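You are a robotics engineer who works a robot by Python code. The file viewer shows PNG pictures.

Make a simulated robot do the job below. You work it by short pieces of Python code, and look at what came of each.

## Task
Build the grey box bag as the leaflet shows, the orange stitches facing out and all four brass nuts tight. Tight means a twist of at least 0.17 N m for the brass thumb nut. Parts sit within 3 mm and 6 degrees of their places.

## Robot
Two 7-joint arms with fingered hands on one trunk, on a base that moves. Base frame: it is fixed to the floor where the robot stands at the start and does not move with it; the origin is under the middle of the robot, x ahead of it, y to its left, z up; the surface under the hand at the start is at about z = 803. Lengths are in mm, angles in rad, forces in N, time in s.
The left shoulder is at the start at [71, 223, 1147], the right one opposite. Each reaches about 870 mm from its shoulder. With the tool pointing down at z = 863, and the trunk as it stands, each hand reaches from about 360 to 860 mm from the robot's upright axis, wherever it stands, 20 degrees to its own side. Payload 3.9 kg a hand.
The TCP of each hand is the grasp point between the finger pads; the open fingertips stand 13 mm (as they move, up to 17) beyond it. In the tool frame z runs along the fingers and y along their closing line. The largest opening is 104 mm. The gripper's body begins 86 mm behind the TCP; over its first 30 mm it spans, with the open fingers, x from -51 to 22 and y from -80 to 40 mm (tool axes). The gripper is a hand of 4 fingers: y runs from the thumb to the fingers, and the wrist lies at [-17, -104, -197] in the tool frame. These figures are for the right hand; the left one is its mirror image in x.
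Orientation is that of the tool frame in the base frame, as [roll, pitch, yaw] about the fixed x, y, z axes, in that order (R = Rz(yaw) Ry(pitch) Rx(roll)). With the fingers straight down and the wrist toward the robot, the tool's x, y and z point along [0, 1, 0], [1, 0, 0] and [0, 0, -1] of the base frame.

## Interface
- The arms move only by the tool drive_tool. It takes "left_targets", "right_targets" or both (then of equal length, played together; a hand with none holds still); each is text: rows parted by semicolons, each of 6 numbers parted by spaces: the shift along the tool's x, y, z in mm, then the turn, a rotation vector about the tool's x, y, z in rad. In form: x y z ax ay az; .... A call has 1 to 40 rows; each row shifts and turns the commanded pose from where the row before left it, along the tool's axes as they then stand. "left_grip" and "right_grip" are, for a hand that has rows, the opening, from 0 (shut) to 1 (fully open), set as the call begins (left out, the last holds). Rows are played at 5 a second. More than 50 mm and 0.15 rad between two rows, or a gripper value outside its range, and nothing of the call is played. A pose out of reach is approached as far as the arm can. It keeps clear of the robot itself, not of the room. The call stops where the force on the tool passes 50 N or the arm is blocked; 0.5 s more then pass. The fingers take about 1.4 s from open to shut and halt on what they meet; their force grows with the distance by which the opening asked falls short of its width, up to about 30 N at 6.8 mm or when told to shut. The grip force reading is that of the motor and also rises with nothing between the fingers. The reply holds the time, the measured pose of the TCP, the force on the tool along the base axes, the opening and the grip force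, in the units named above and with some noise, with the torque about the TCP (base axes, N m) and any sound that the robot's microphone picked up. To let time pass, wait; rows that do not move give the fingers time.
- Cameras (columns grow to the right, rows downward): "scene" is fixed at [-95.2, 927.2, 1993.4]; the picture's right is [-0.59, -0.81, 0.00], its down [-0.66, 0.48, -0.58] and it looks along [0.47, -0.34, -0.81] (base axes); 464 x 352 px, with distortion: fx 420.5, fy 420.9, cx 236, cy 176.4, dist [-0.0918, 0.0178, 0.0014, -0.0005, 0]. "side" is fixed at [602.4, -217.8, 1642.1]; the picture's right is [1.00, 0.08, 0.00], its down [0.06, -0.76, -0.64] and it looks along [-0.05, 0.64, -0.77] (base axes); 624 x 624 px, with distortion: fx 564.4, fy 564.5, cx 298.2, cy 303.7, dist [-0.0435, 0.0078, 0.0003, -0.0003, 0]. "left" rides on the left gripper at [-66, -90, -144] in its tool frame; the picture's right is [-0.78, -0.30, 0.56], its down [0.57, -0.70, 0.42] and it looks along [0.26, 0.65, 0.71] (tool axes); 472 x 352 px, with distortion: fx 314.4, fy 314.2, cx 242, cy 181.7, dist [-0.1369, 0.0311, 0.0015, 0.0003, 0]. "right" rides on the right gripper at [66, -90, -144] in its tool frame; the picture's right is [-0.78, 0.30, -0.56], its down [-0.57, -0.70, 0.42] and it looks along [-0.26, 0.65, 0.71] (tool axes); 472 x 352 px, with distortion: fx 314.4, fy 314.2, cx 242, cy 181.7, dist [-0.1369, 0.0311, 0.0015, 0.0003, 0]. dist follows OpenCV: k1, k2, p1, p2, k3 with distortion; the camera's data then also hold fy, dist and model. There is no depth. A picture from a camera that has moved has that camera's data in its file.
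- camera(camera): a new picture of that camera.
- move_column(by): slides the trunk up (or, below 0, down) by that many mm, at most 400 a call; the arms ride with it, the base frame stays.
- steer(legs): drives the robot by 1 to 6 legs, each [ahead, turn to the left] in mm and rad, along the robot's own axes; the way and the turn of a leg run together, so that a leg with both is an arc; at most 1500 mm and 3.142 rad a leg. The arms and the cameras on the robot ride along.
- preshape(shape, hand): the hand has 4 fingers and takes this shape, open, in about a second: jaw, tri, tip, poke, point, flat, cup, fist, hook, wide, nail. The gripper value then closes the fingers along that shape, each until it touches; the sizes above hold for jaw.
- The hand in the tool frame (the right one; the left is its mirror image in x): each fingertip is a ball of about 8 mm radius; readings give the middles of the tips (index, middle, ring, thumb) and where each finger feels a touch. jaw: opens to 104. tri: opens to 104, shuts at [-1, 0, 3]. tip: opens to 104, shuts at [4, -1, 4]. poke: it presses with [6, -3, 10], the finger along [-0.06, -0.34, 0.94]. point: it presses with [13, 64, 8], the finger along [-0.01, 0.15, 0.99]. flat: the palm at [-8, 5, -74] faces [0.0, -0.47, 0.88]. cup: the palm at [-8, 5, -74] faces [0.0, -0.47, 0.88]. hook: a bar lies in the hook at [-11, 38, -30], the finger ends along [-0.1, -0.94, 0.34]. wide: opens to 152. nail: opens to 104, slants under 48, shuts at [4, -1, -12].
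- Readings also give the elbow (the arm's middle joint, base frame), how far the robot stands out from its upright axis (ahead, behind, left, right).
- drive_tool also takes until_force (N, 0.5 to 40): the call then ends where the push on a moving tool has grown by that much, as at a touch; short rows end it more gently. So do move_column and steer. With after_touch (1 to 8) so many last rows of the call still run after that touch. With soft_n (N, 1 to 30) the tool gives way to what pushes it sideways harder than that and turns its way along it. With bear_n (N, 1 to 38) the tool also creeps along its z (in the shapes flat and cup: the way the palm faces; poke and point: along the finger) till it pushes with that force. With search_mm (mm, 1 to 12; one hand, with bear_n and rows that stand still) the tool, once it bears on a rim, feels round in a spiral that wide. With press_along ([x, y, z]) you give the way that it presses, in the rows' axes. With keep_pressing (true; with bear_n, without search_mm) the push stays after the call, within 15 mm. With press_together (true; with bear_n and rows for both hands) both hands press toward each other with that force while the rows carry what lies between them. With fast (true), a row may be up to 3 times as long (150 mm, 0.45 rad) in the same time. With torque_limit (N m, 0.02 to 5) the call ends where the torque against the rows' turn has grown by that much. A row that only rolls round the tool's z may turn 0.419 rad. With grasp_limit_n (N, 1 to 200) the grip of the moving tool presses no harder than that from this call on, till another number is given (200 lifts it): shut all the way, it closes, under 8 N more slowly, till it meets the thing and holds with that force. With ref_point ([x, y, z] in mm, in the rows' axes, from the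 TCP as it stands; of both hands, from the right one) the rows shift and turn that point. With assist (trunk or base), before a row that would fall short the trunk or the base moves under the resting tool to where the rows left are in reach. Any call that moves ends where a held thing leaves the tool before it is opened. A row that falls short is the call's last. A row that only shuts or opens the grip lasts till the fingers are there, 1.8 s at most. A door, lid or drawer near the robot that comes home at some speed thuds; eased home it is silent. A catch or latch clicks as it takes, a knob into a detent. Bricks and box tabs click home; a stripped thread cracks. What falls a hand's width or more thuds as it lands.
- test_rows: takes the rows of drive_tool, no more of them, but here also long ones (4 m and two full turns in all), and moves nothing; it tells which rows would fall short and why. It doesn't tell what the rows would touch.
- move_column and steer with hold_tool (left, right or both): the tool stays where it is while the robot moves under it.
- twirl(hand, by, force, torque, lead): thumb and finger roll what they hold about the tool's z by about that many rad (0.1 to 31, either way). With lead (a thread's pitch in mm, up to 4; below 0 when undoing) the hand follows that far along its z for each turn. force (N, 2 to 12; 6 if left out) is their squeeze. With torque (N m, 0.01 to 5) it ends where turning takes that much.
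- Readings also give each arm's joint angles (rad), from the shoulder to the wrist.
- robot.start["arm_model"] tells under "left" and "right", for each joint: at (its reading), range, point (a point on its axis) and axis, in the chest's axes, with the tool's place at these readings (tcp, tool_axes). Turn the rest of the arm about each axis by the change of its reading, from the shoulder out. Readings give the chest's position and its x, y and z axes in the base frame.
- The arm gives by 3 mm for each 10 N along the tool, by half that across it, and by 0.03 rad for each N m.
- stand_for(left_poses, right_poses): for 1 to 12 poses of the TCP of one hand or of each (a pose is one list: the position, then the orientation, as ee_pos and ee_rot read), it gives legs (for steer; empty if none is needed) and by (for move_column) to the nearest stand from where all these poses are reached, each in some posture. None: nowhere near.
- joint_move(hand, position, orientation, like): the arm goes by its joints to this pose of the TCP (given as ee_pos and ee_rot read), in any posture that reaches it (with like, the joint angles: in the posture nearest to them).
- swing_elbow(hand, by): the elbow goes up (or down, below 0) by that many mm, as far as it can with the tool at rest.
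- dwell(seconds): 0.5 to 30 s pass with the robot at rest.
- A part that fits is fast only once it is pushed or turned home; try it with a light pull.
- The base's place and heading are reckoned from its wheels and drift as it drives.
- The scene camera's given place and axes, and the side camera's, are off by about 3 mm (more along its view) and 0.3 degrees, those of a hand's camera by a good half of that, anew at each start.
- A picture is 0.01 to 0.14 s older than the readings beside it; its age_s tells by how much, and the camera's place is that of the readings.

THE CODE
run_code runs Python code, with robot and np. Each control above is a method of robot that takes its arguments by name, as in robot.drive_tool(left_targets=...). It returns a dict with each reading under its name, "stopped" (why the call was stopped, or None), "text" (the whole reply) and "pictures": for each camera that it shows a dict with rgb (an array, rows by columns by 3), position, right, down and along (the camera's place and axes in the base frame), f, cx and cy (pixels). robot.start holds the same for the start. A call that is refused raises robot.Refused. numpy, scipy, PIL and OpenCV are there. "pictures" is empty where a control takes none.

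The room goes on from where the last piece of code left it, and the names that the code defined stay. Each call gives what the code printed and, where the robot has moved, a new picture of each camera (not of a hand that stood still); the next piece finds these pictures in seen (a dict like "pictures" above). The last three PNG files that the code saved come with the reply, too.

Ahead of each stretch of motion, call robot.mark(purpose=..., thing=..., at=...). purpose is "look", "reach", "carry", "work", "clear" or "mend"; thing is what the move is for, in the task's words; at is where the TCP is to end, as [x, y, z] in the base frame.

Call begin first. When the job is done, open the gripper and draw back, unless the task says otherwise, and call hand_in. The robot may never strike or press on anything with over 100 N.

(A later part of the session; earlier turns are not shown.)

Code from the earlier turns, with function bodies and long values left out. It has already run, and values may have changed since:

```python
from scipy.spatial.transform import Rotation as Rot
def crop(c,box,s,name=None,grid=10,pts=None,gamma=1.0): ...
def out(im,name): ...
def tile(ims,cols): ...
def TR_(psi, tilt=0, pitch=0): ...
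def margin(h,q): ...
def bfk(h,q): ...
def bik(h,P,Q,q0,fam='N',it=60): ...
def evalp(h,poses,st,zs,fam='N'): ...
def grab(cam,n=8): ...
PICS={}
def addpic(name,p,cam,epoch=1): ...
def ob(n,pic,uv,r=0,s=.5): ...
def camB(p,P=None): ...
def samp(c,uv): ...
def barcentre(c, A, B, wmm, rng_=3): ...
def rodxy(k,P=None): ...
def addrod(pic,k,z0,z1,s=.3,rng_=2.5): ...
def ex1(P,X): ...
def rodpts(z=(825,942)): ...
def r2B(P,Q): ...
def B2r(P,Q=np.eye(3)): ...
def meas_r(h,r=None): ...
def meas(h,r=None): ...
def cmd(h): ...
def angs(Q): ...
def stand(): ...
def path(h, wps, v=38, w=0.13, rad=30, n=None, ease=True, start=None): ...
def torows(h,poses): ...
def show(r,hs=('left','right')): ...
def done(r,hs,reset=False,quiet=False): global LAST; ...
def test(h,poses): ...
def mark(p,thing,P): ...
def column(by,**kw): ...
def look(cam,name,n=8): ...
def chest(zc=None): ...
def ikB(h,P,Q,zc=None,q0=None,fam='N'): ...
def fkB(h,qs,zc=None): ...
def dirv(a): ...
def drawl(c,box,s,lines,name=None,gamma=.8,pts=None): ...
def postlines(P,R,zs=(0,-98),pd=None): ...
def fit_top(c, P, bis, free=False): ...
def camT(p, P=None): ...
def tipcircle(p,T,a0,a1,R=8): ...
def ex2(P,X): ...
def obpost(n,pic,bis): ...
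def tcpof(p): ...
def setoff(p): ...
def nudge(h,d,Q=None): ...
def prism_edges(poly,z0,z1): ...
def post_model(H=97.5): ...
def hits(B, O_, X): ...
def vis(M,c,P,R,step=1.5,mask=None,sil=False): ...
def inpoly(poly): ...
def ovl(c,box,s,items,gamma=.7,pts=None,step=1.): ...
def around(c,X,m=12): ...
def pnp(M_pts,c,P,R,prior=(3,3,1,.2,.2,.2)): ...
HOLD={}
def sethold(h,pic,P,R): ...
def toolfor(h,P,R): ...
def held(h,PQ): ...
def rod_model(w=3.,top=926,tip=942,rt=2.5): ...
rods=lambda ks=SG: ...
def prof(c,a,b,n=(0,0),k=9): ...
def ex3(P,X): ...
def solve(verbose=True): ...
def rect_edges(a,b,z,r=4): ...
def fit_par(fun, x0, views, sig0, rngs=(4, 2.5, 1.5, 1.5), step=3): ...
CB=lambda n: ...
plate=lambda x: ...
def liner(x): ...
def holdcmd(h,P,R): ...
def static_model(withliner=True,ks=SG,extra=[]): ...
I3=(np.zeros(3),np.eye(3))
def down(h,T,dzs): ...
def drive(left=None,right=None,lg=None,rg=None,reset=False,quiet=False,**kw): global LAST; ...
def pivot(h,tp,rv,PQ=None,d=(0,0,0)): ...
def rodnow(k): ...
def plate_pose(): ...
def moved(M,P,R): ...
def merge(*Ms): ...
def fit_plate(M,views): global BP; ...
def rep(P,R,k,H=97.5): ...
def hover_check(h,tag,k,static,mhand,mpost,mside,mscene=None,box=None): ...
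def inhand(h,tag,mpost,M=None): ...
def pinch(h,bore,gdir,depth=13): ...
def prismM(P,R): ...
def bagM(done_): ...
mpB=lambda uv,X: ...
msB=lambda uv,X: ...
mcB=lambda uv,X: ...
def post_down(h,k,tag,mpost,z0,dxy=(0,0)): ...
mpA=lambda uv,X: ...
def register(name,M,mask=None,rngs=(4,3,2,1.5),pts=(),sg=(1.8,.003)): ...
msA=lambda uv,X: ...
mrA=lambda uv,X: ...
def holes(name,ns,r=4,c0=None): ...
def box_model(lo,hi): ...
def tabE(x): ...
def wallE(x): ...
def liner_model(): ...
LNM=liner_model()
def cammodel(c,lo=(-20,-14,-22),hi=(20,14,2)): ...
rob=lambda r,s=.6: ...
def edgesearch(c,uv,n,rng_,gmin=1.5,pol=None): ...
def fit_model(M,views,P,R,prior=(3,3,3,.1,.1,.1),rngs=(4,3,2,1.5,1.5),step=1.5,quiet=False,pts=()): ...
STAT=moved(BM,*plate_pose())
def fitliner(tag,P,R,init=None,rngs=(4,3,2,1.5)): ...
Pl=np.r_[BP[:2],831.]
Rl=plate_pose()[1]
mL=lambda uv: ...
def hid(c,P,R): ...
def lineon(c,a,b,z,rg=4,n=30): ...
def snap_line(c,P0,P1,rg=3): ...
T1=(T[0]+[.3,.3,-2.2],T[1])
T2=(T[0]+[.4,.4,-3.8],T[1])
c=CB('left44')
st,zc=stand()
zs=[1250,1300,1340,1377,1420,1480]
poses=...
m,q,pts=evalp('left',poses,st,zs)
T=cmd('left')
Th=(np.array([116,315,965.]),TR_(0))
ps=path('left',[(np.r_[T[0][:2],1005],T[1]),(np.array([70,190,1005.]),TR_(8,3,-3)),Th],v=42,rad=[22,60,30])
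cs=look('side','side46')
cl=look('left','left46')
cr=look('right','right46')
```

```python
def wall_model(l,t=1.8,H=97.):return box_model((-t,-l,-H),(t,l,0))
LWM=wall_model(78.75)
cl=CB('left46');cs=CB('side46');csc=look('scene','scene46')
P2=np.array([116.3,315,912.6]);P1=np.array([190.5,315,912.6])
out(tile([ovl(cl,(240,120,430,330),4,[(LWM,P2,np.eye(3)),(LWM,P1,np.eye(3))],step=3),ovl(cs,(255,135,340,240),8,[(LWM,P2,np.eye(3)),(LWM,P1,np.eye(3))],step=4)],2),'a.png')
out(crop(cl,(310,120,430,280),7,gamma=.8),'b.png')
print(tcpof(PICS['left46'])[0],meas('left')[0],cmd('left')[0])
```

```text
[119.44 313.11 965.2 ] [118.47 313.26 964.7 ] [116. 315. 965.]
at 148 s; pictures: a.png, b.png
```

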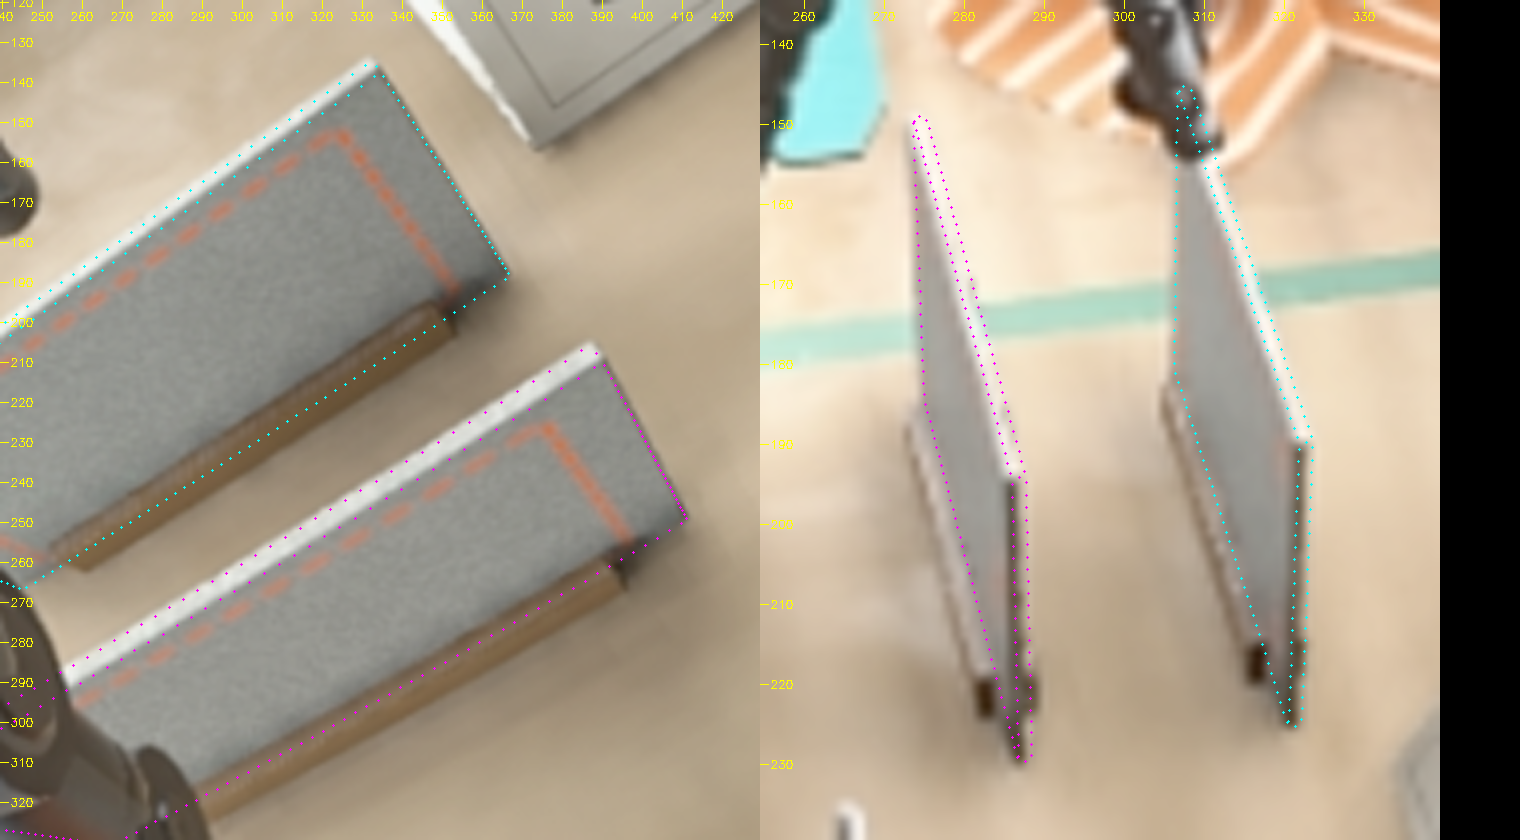

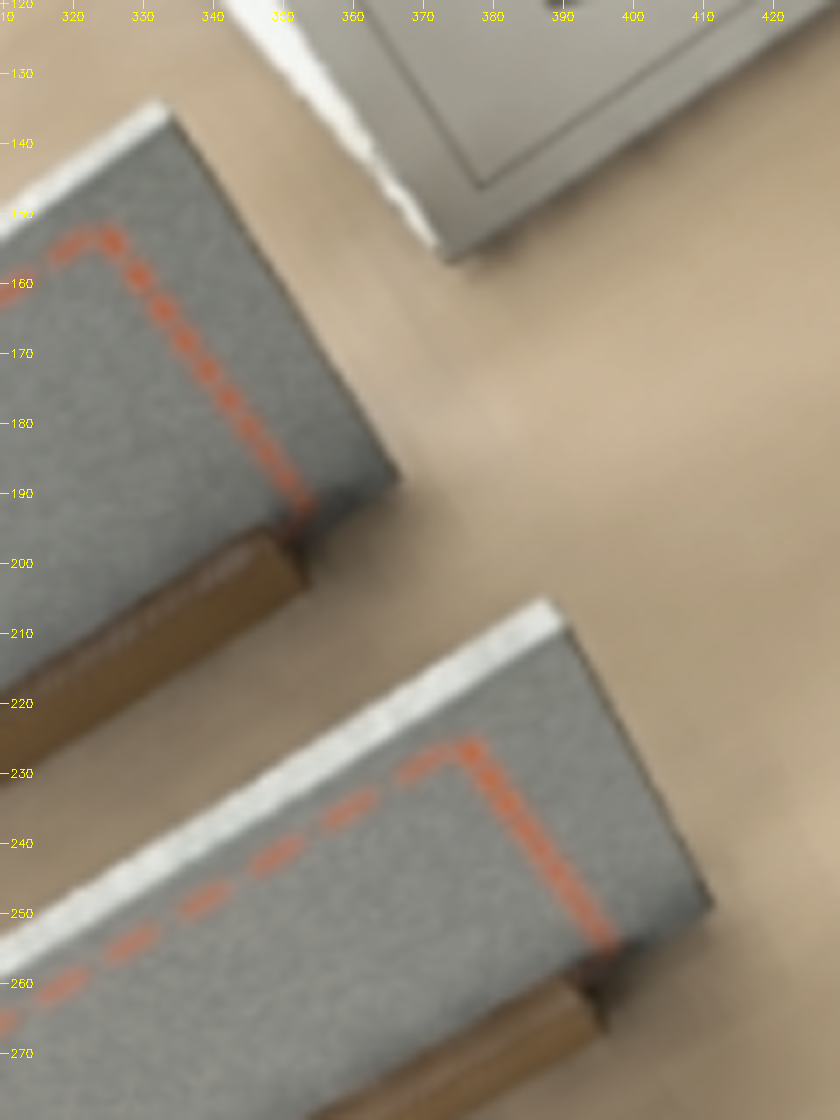

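```python
Tg=(np.array([114.0,315.5,902.]),TR_(0))
ps=path('left',[(Tg[0]+[0,0,25],Tg[1]),Tg],v=18,n=7)
mark('reach','long grey wall',Tg[0])
r=drive(left=ps,lg=.26)
cs=look('side','side47');cl=look('left','left47')
print(tcpof(PICS['left47'])[0])
out(tile([ovl(cl,(150,100,472,352),3,[(LWM,P2,np.eye(3)),(LWM,P1,np.eye(3))],step=3),ovl(cs,(255,125,340,240),7,[(LWM,P2,np.eye(3)),(LWM,P1,np.eye(3))],step=4)],2),'a.png')
```

```text
L t 150.0 P [116.6 314.5 900.2] ang [ 0.1   0.   -0.03] dP [ 2.6 -1.  -1.8] dR [ 0.   -0.03  0.1 ] F [ 0.1 -1.1 -0.3] M [0.   0.01 0.01] w 27.6 g 0.2 
   q [0.195, 1.002, -0.841, 1.524, 0.321, -0.529, 0.981] elb [-288.  414. 1261.] tips [[-8.7, 21.3, 3.3], [10.9, 21.2, 3.8], [30.0, -7.0, -54.6], [0.7, -22.0, 2.8]]
   >> left joints allow a turn about the tool's z of: [0.349, -2.443]
[116.82 313.91 900.42]
at 150 s; pictures: scene, left, side, a.png
```

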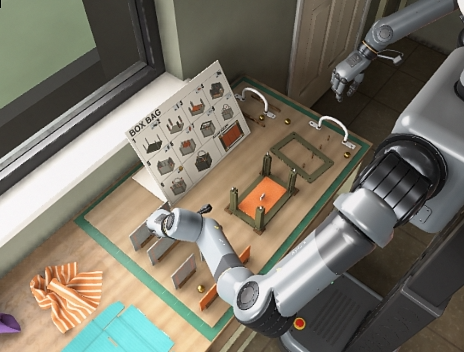

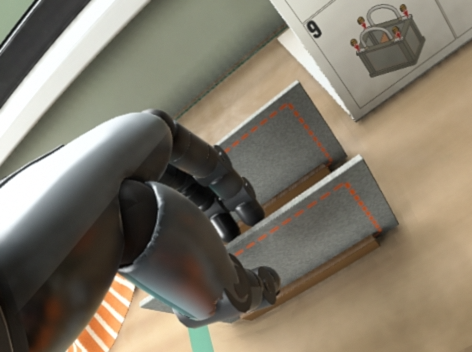

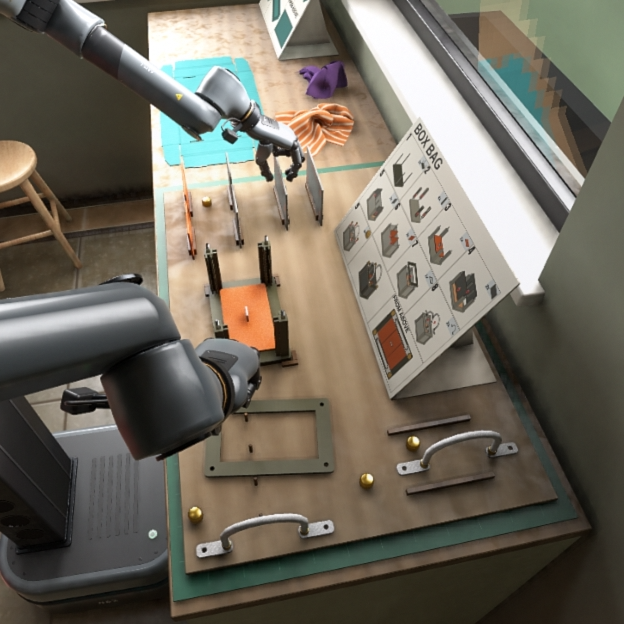

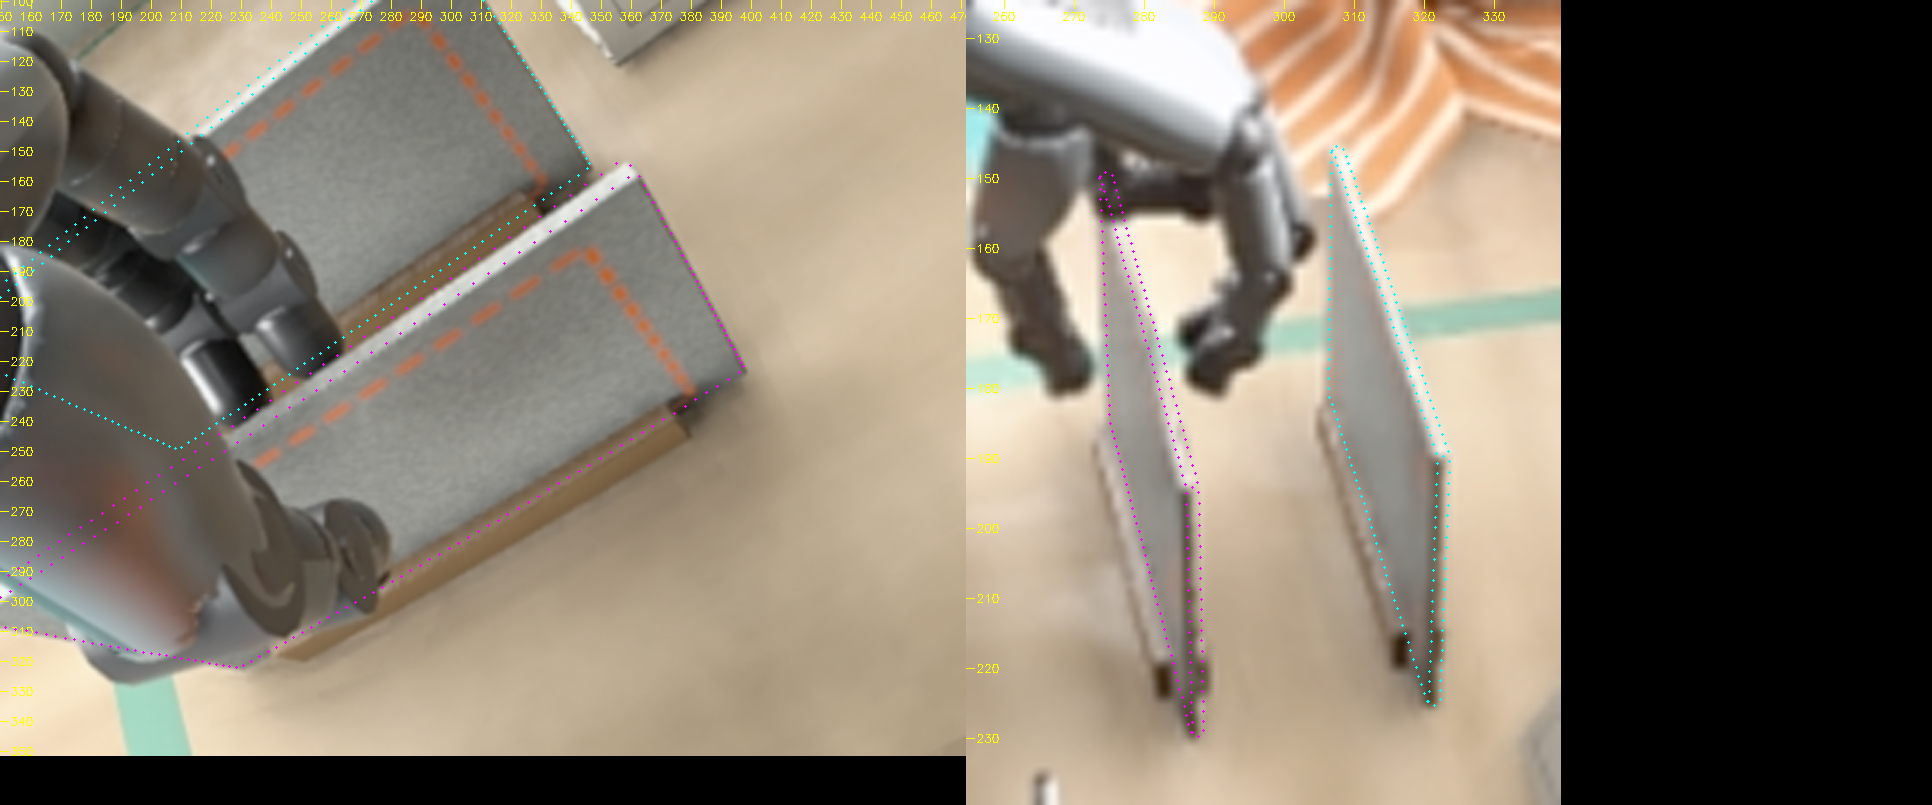

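```python
T=cmd('left')
r=drive(left=[T],lg=0,grasp_limit_n=14)
p=addpic('left48',grab('left',3),'left')
mark('carry','long grey wall',(-53,0,1020))
r=drive(left=down('left',T,[-4,-12,-24,-40]),until_force=8)
cs=look('side','side49');cl=look('left','left49')
Pt,Qt=tcpof(PICS['left47']);HOLD['left']=((P2-Pt)@Qt,Qt.T@np.eye(3));HW=HOLD['left']
print(HW[0])
ims=[]
for n in['left48','left49']:ims.append(ovl(camT(PICS[n]),(150,120,472,352),3,[(LWM,*HW)],step=3))
out(tile(ims,2),'a.png')
```

```text
L t 151.5 P [116.8 314.6 899.8] ang [ 0.1   0.   -0.03] dP [ 2.8 -0.9 -2.2] dR [ 0.   -0.03  0.1 ] F [0.5 0.3 0.5] M [ 0.02 -0.03  0.01] w 0.1 g 13.5 
   q [0.195, 1.0, -0.841, 1.522, 0.319, -0.529, 0.979] elb [-286.  416. 1260.] tips [[-6.9, 7.0, 4.2], [10.3, 7.4, 3.0], [30.6, -6.9, -56.2], [-0.1, -9.0, 3.1]]
   >> left_mean force: [-0.07, 0.12, 0.08]
   >> left_touch: [[-6.9, 1.9, 4.0], [11.2, 2.2, 4.2], -, [0.1, -2.6, 2.5]]
   >> right_mean force: [-0.27, -0.09, 0.13]
   >> left joints allow a turn about the tool's z of: [0.349, -2.443]
L t 153.6 P [116.  314.9 939.9] ang [ 0.1   0.   -0.03] dP [ 2.  -0.6 -2.1] dR [ 0.   -0.03  0.1 ] F [ 0.5 -0.2 -0.8] M [ 0.03 -0.04  0.01] w 0.1 g 14.1 
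   q [0.202, 1.112, -0.836, 1.66, 0.377, -0.585, 1.005] elb [-289.  433. 1288.] tips [[-6.9, 7.0, 4.2], [10.3, 7.4, 3.0], [30.3, -4.8, -63.7], [0.1, -7.6, 3.1]]
   >> left_touch: [[-7.0, 2.5, 5.2], [10.2, 1.1, 3.6], -, [0.0, -2.0, 2.5]]
   >> left joints allow a turn about the tool's z of: [0.349, -2.793]
[  1.08  -0.52 -12.18]
at 154 s; pictures: scene, left, side, a.png
```

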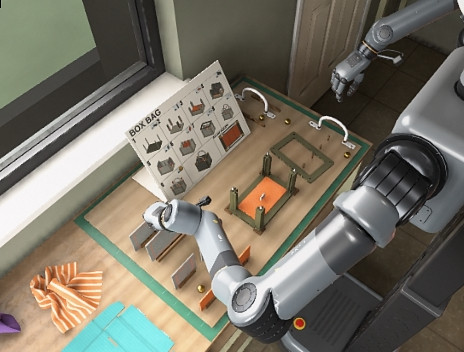

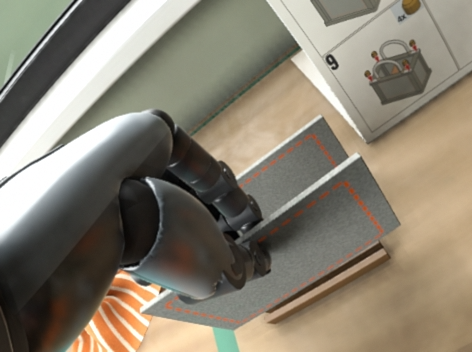

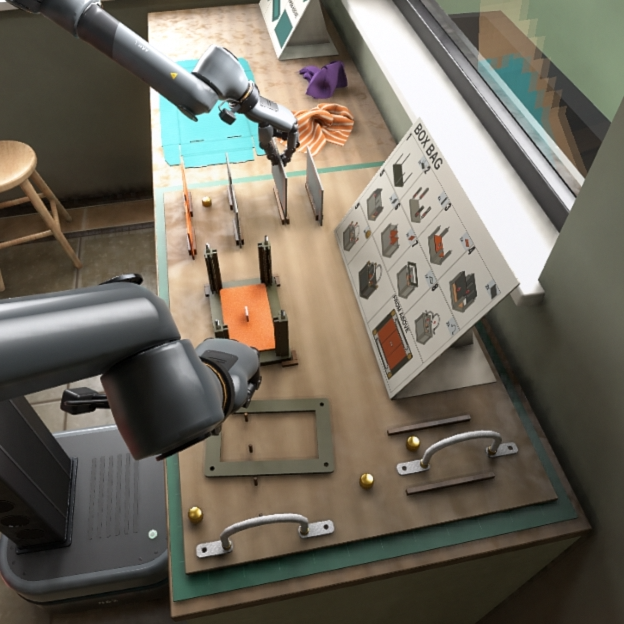

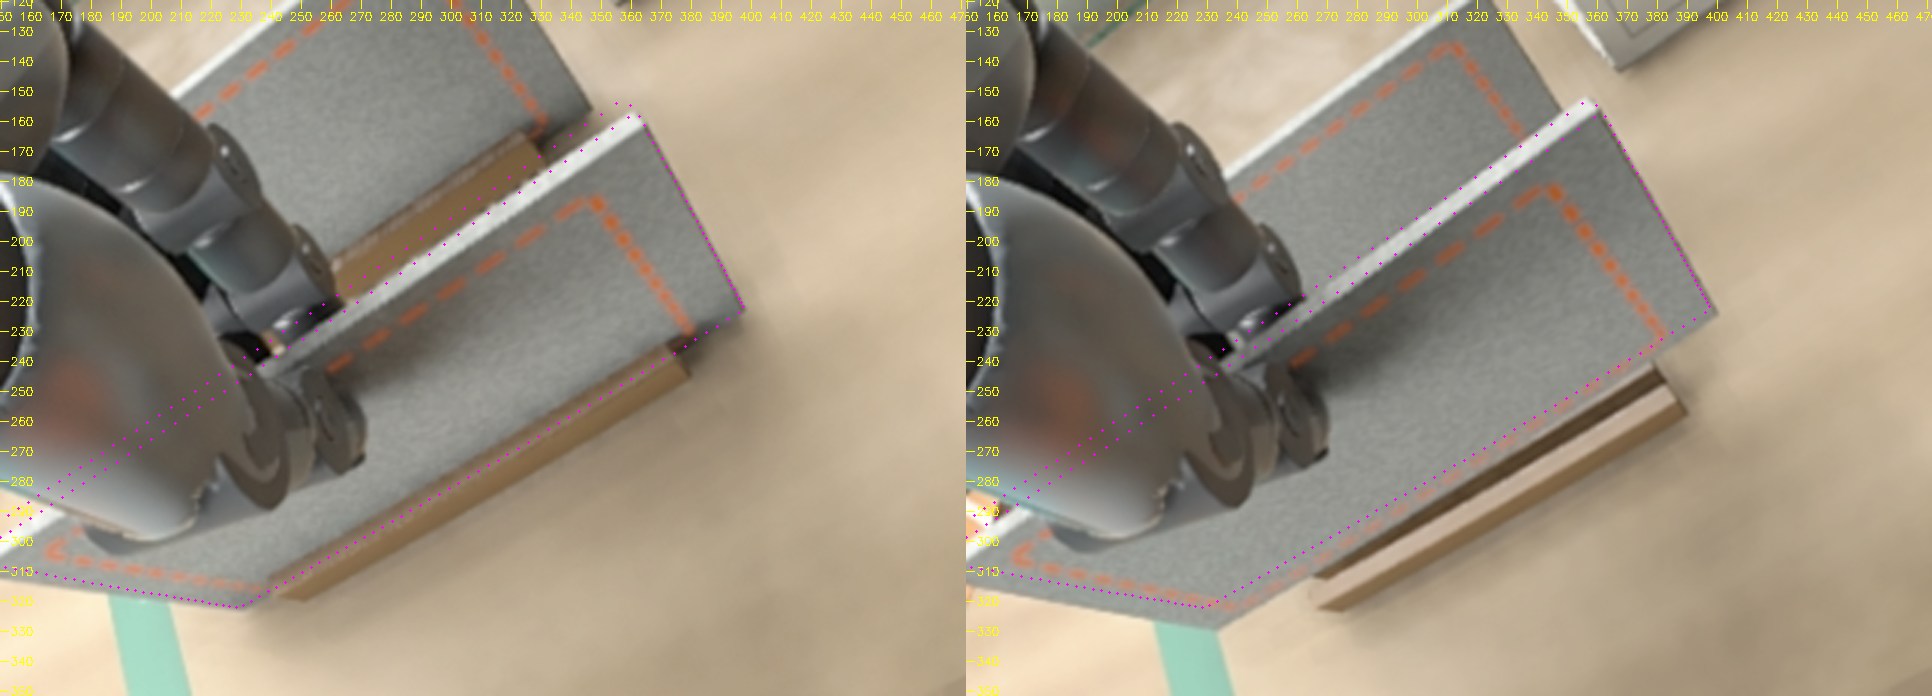

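```python
thumbT=inpoly([(0,150),(150,100),(225,155),(266,215),(272,245),(275,280),(240,294),(180,310),(160,295),(110,270),(0,352)])
c=camT(PICS['left49'])
def wcorn(M):
    lo,hi=M['B'][0];return lo,hi
pts=[(c,(-1.8,-78.75,0),np.array([360.5,156.])),(c,(-1.8,-78.75,-97),np.array([400,224.])),(c,(-1.8,78.75,-97),np.array([233,329.5]))]
P,R=pnp(pts,c,*HW,prior=(2,2,2,.1,.1,.1))
P,R=fit_model(LWM,[(c,lambda uv,X:~thumbT(uv),False,1)],P,R,prior=(2,2,2,.1,.1,.1),rngs=(3,2,1.5,1.5))
print(P,np.degrees(Rot.from_matrix(TR_(0)@R).as_rotvec()))
HW2=(P,R)
out(ovl(c,(120,120,472,352),5,[(LWM,P,R)],step=3),'a.png')
# dimensions
def wE(x):
    t,l,H=x[:3];Rr=Rot.from_rotvec(x[6:]).as_matrix()@R;p=P+x[3:6]
    E=[((t,-l+2,0),(t,l-2,0)),((-t,-l+2,0),(-t,l-2,0)),((-t,-l,-2),(-t,-l,-H+2)),((-t,l,-2),(-t,l,-H+2)),((-t,-l+2,-H),(-t,l-2,-H))]
    return [(Rr@np.array(a)+p,Rr@np.array(b)+p) for a,b in E]
x=fit_par(wE,[1.8,78.75,97,0,0,0,0,0,0],[(c,lambda uv,X:~thumbT(uv))],[1,2,2,2,2,2,.1,.1,.1],rngs=(2,1.5,1.5));print(x)
```

```text
fit dx [-0.03 -0.6  -0.78] drot [ 0.18 -0.22  0.02] med [0.12] sd [0.14 0.18 0.28 0.08 0.13 0.1 ]
[  1.16  -2.39 -12.09] [-0.57  1.88  1.5 ]
   left49 [-0.01, 0.0, -0.03, 0.01, 0.02]
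[ 1.73 78.74 97.82 -0.03 -0.18 -0.24 -0.    0.   -0.  ]
at 154 s; pictures: a.png
```

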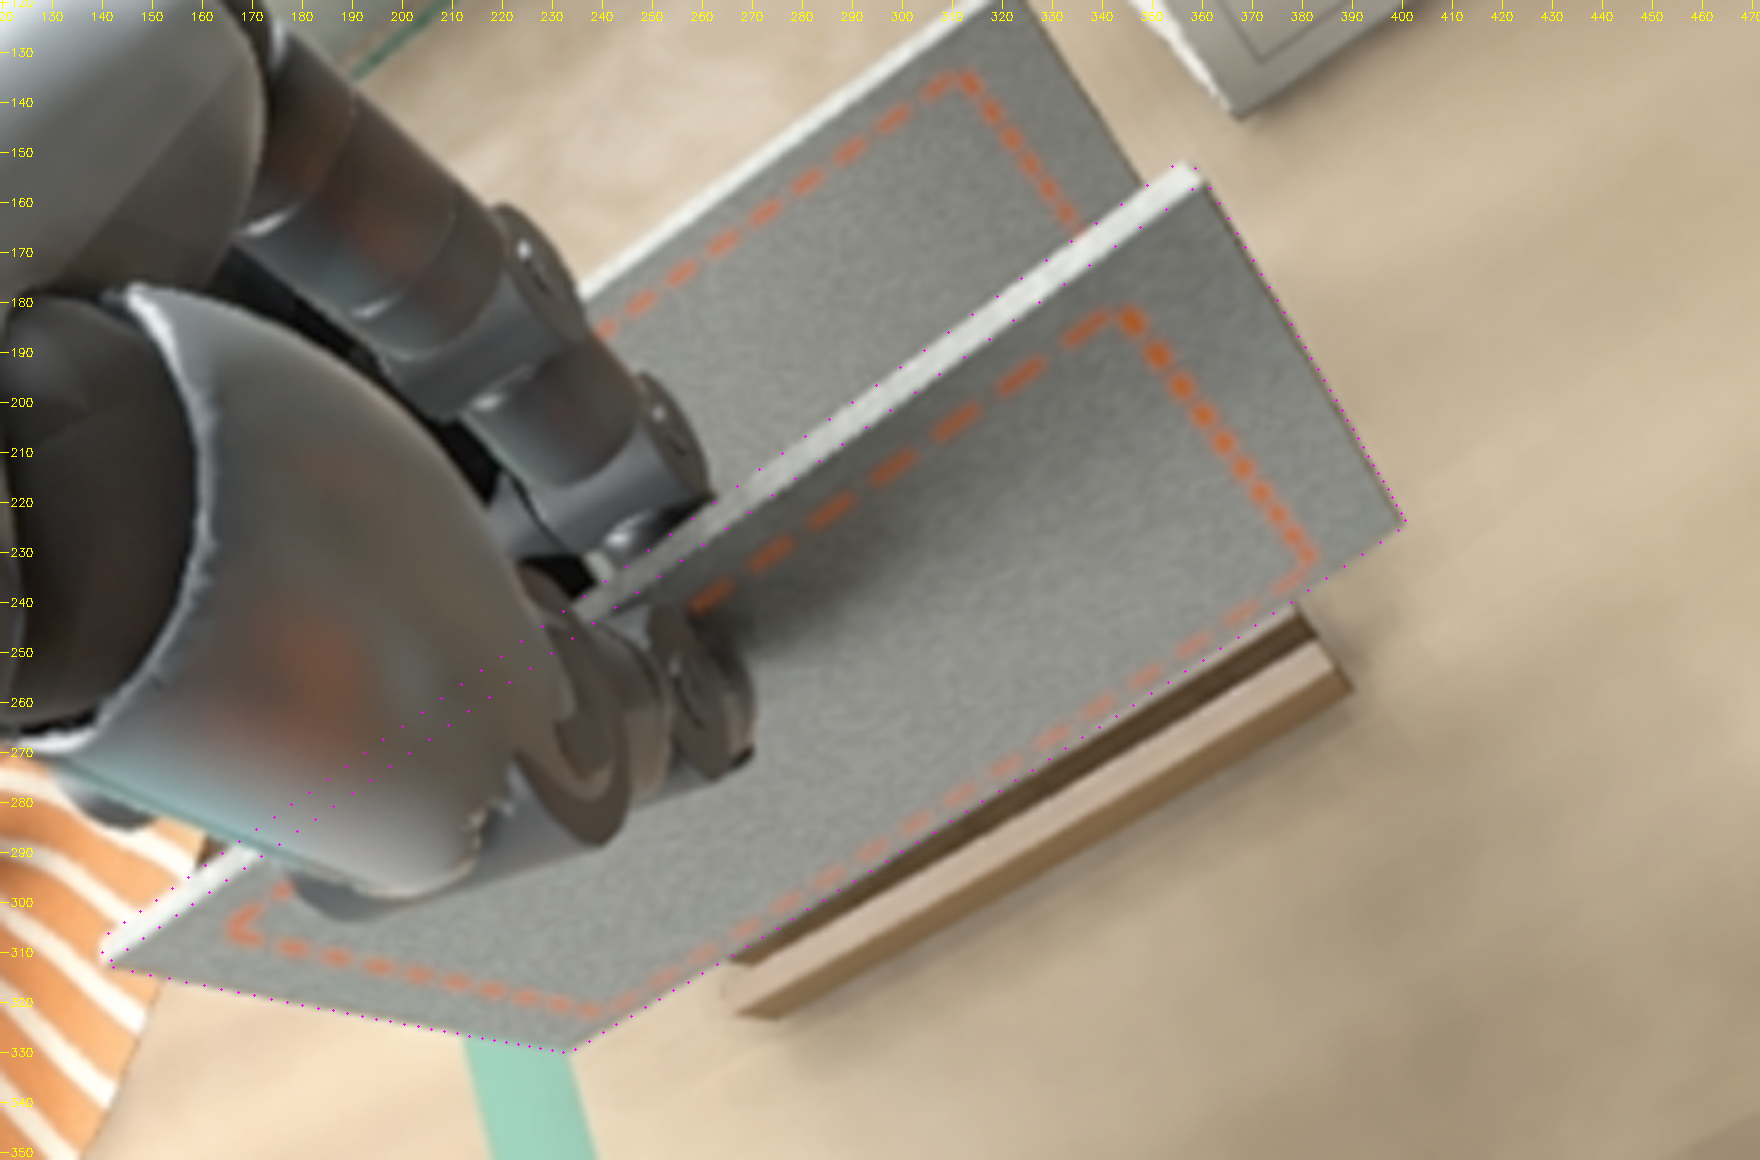

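```python
LWM=wall_model(78.75,1.75,97.4)
HOLD['left']=HW2
def slot(k1,k2,z): return np.r_[(rodnow(k1)+rodnow(k2))/2,z]
Rp=plate_pose()[1]
Pw=slot('NL','NR',924.5+97.4+8);Tt=toolfor('left',Pw,Rp);print(Tt[0],angs(Tt[1]))
T=cmd('left')
ps=path('left',[(np.array([112,305,1047.]),T[1]),(np.r_[Tt[0][:2],1047],Tt[1]),Tt],v=40,rad=[45,12,10])
for p in ps:print(p[0].round(0),end=' ')
test('left',ps)
mark('carry','long grey wall',Tt[0]-[0,0,105])
r=drive(left=ps)
cs=look('side','side50');cl=look('left','left50');cr=look('right','right50')
Pw_,Rw_=held('left',tcpof(PICS['left50']));print(Pw_)
out(tile([ovl(cl,(120,60,472,352),3,[(LWM,Pw_,Rw_),(STAT,*I3)],step=3),ovl(cr,(90,0,260,180),5,[(LWM,Pw_,Rw_),(STAT,*I3)],step=3)],2),'a.png')
out(ovl(cs,(170,190,300,370),6,[(LWM,Pw_,Rw_),(STAT,*I3)],step=4),'b.png')
```

```text
[ -51.27   -0.05 1017.88] [-1.29  0.6  -1.87]
[114. 314. 957.] [113. 311. 988.] [ 111.  304. 1024.] [ 101.  284. 1044.] [  83.  252. 1047.] [  65.  216. 1047.] [  46.  181. 1047.] [  27.  146. 1047.] [   8.  111. 1047.] [ -11.   76. 1047.] [ -30.   40. 1047.] [ -47.    8. 1047.] [ -51.   -0. 1030.] [ -51.   -0. 1018.] every row is in reach
left fingertips at the last pose, as now bent (base frame): [[408.0, 399.0, 1013.0], [403.0, 416.0, 1013.0], [385.0, 431.0, 1081.0], [392.0, 402.0, 1013.0]]
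L t 156.9 P [ -49.4   -4.7 1013. ] ang [-1.29  0.57 -1.75] dP [ 1.9 -4.6 -4.9] dR [-0.02  0.12  0.  ] F [-0.8 -0.3 -0.4] M [-0.01  0.03  0.01] w 0.1 g 14.1 
   q [0.239, 0.67, -1.25, 2.176, -0.248, -1.468, 1.403] elb [-280.  338. 1191.] tips [[-6.9, 7.0, 4.2], [10.3, 7.4, 3.0], [30.3, -4.8, -63.7], [0.1, -7.6, 3.1]]
   >> left_touch: [[-7.7, 2.2, 3.8], [11.2, 1.2, 4.1], -, [-0.2, -1.8, 2.9]]
   >> left joints allow a turn about the tool's z of: [5.585, -1.222]
[ -51.82   -3.25 1026.11]
at 157 s; pictures: scene, left, side, b.png
```

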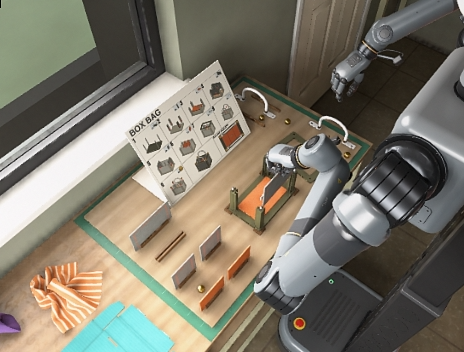

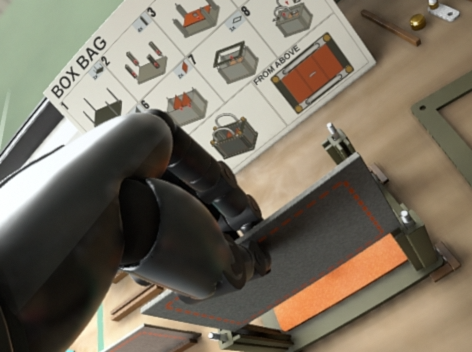

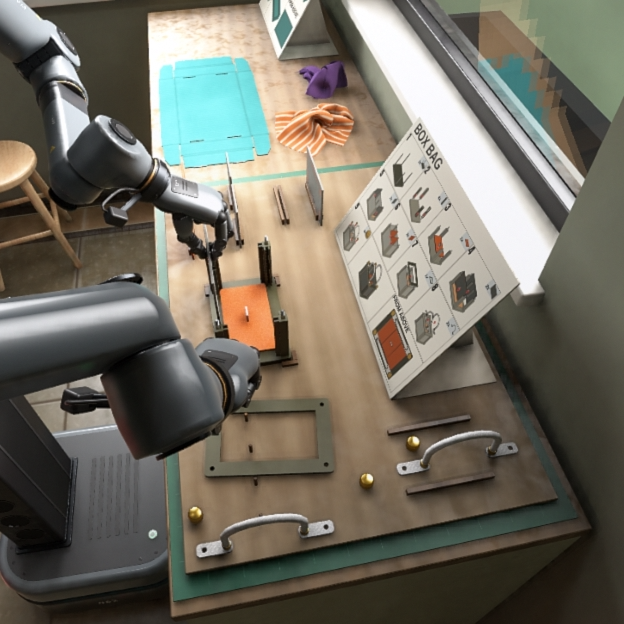

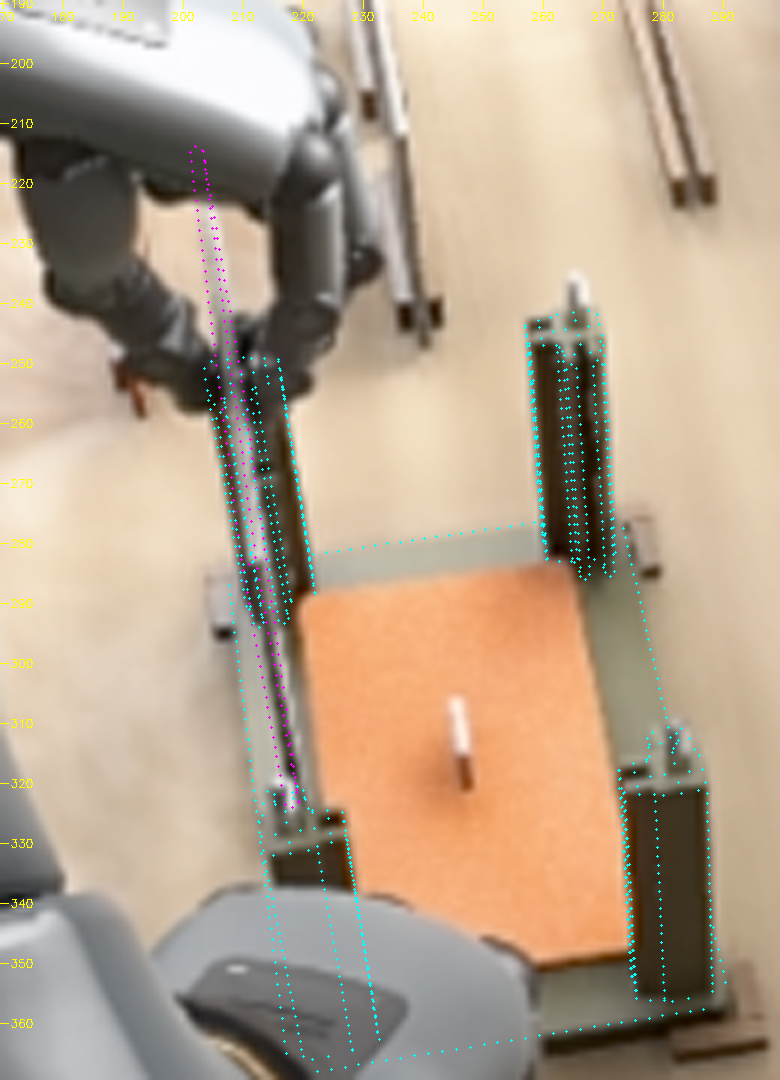

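```python
def hidby(c,items):
    def f(uv,X):
        ok=np.ones(len(X),bool)
        for M,P,R in items:ok&=~hits(M['B']+np.array([[-.8,-.8,-.8],[.8,.8,.8]]),(c['position']-P)@R,(X-P)@R)
        return ok
    return f
def wall_inhand(name,M,quiet=False):
    c=camT(PICS[name]);P,R=fit_model(M,[(c,lambda uv,X:~thumbT(uv),False,1)],*HOLD['left'],prior=(2,2,2,.1,.1,.1),rngs=(4,3,2,1.5,1.5),quiet=quiet);return P,R
P,R=wall_inhand('left50',LWM);HOLD['left']=(P,R)
cl=CB('left50');Pw_,Rw_=held('left',tcpof(PICS['left50']))
cl=register('left50',STAT,lambda uv,X:hidby(cl,[(LWM,Pw_,Rw_)])(uv,X)&~thumbT(uv),rngs=(4,3,2,1.5))
Pw_,Rw_=held('left',tcpof(PICS['left50']))
def report(M,P,R,Pt,Rt):
    lo,hi=M['B'][0]
    for s in(-1,1):
        x=np.array([0,s*hi[1],lo[2]]);print('  corner',s,((R@x+P)-(Rt@x+Pt))@Rt)
    print('  top',(P-Pt)@Rt,'rot',np.degrees(Rot.from_matrix(Rt.T@R).as_rotvec()))
Pt0=slot('NL','NR',924.5+97.4)
report(LWM,Pw_,Rw_,Pt0,Rp)
cr=CB('right50');cs=CB('side50')
handR4=inpoly([(215,230),(225,180),(255,140),(315,100),(472,100),(472,352),(200,352)])
cr=register('right50',STAT,lambda uv,X:hidby(cr,[(LWM,Pw_,Rw_)])(uv,X)&~handR4(uv),rngs=(3,2,1.5))
out(ovl(cl,(130,100,472,352),5,[(LWM,Pw_,Rw_),(STAT,*I3)],step=3),'a.png')
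out(tile([ovl(cr,(100,0,250,170),6,[(LWM,Pw_,Rw_),(STAT,*I3)],step=4),crop(cr,(100,0,250,170),6,gamma=.7)],2),'b.png')
out(tile([ovl(cs,(195,210,240,340),8,[(LWM,Pw_,Rw_)],step=6),crop(cs,(195,210,240,340),8,gamma=.7)],2),'c.png')
```

```text
fit dx [0.   0.03 0.03] drot [ 0.32  0.06 -0.32] med [0.1] sd [0.14 0.17 0.28 0.08 0.13 0.09]
reg left50 [ 0.16 -0.88 -2.84  0.47 -0.07 -0.14] n 766 med 0.3 []
  corner -1 [ 2.8  -3.74  1.61]
  corner 1 [ 2.09 -3.75  2.75]
  top [ 2.77 -4.45  2.18] rot [0.41 0.19 0.26]
reg right50 [-1.32  1.23 -0.15  0.13  0.15 -0.24] n 1303 med 0.61 []
at 157 s; pictures: a.png, b.png, c.png
```

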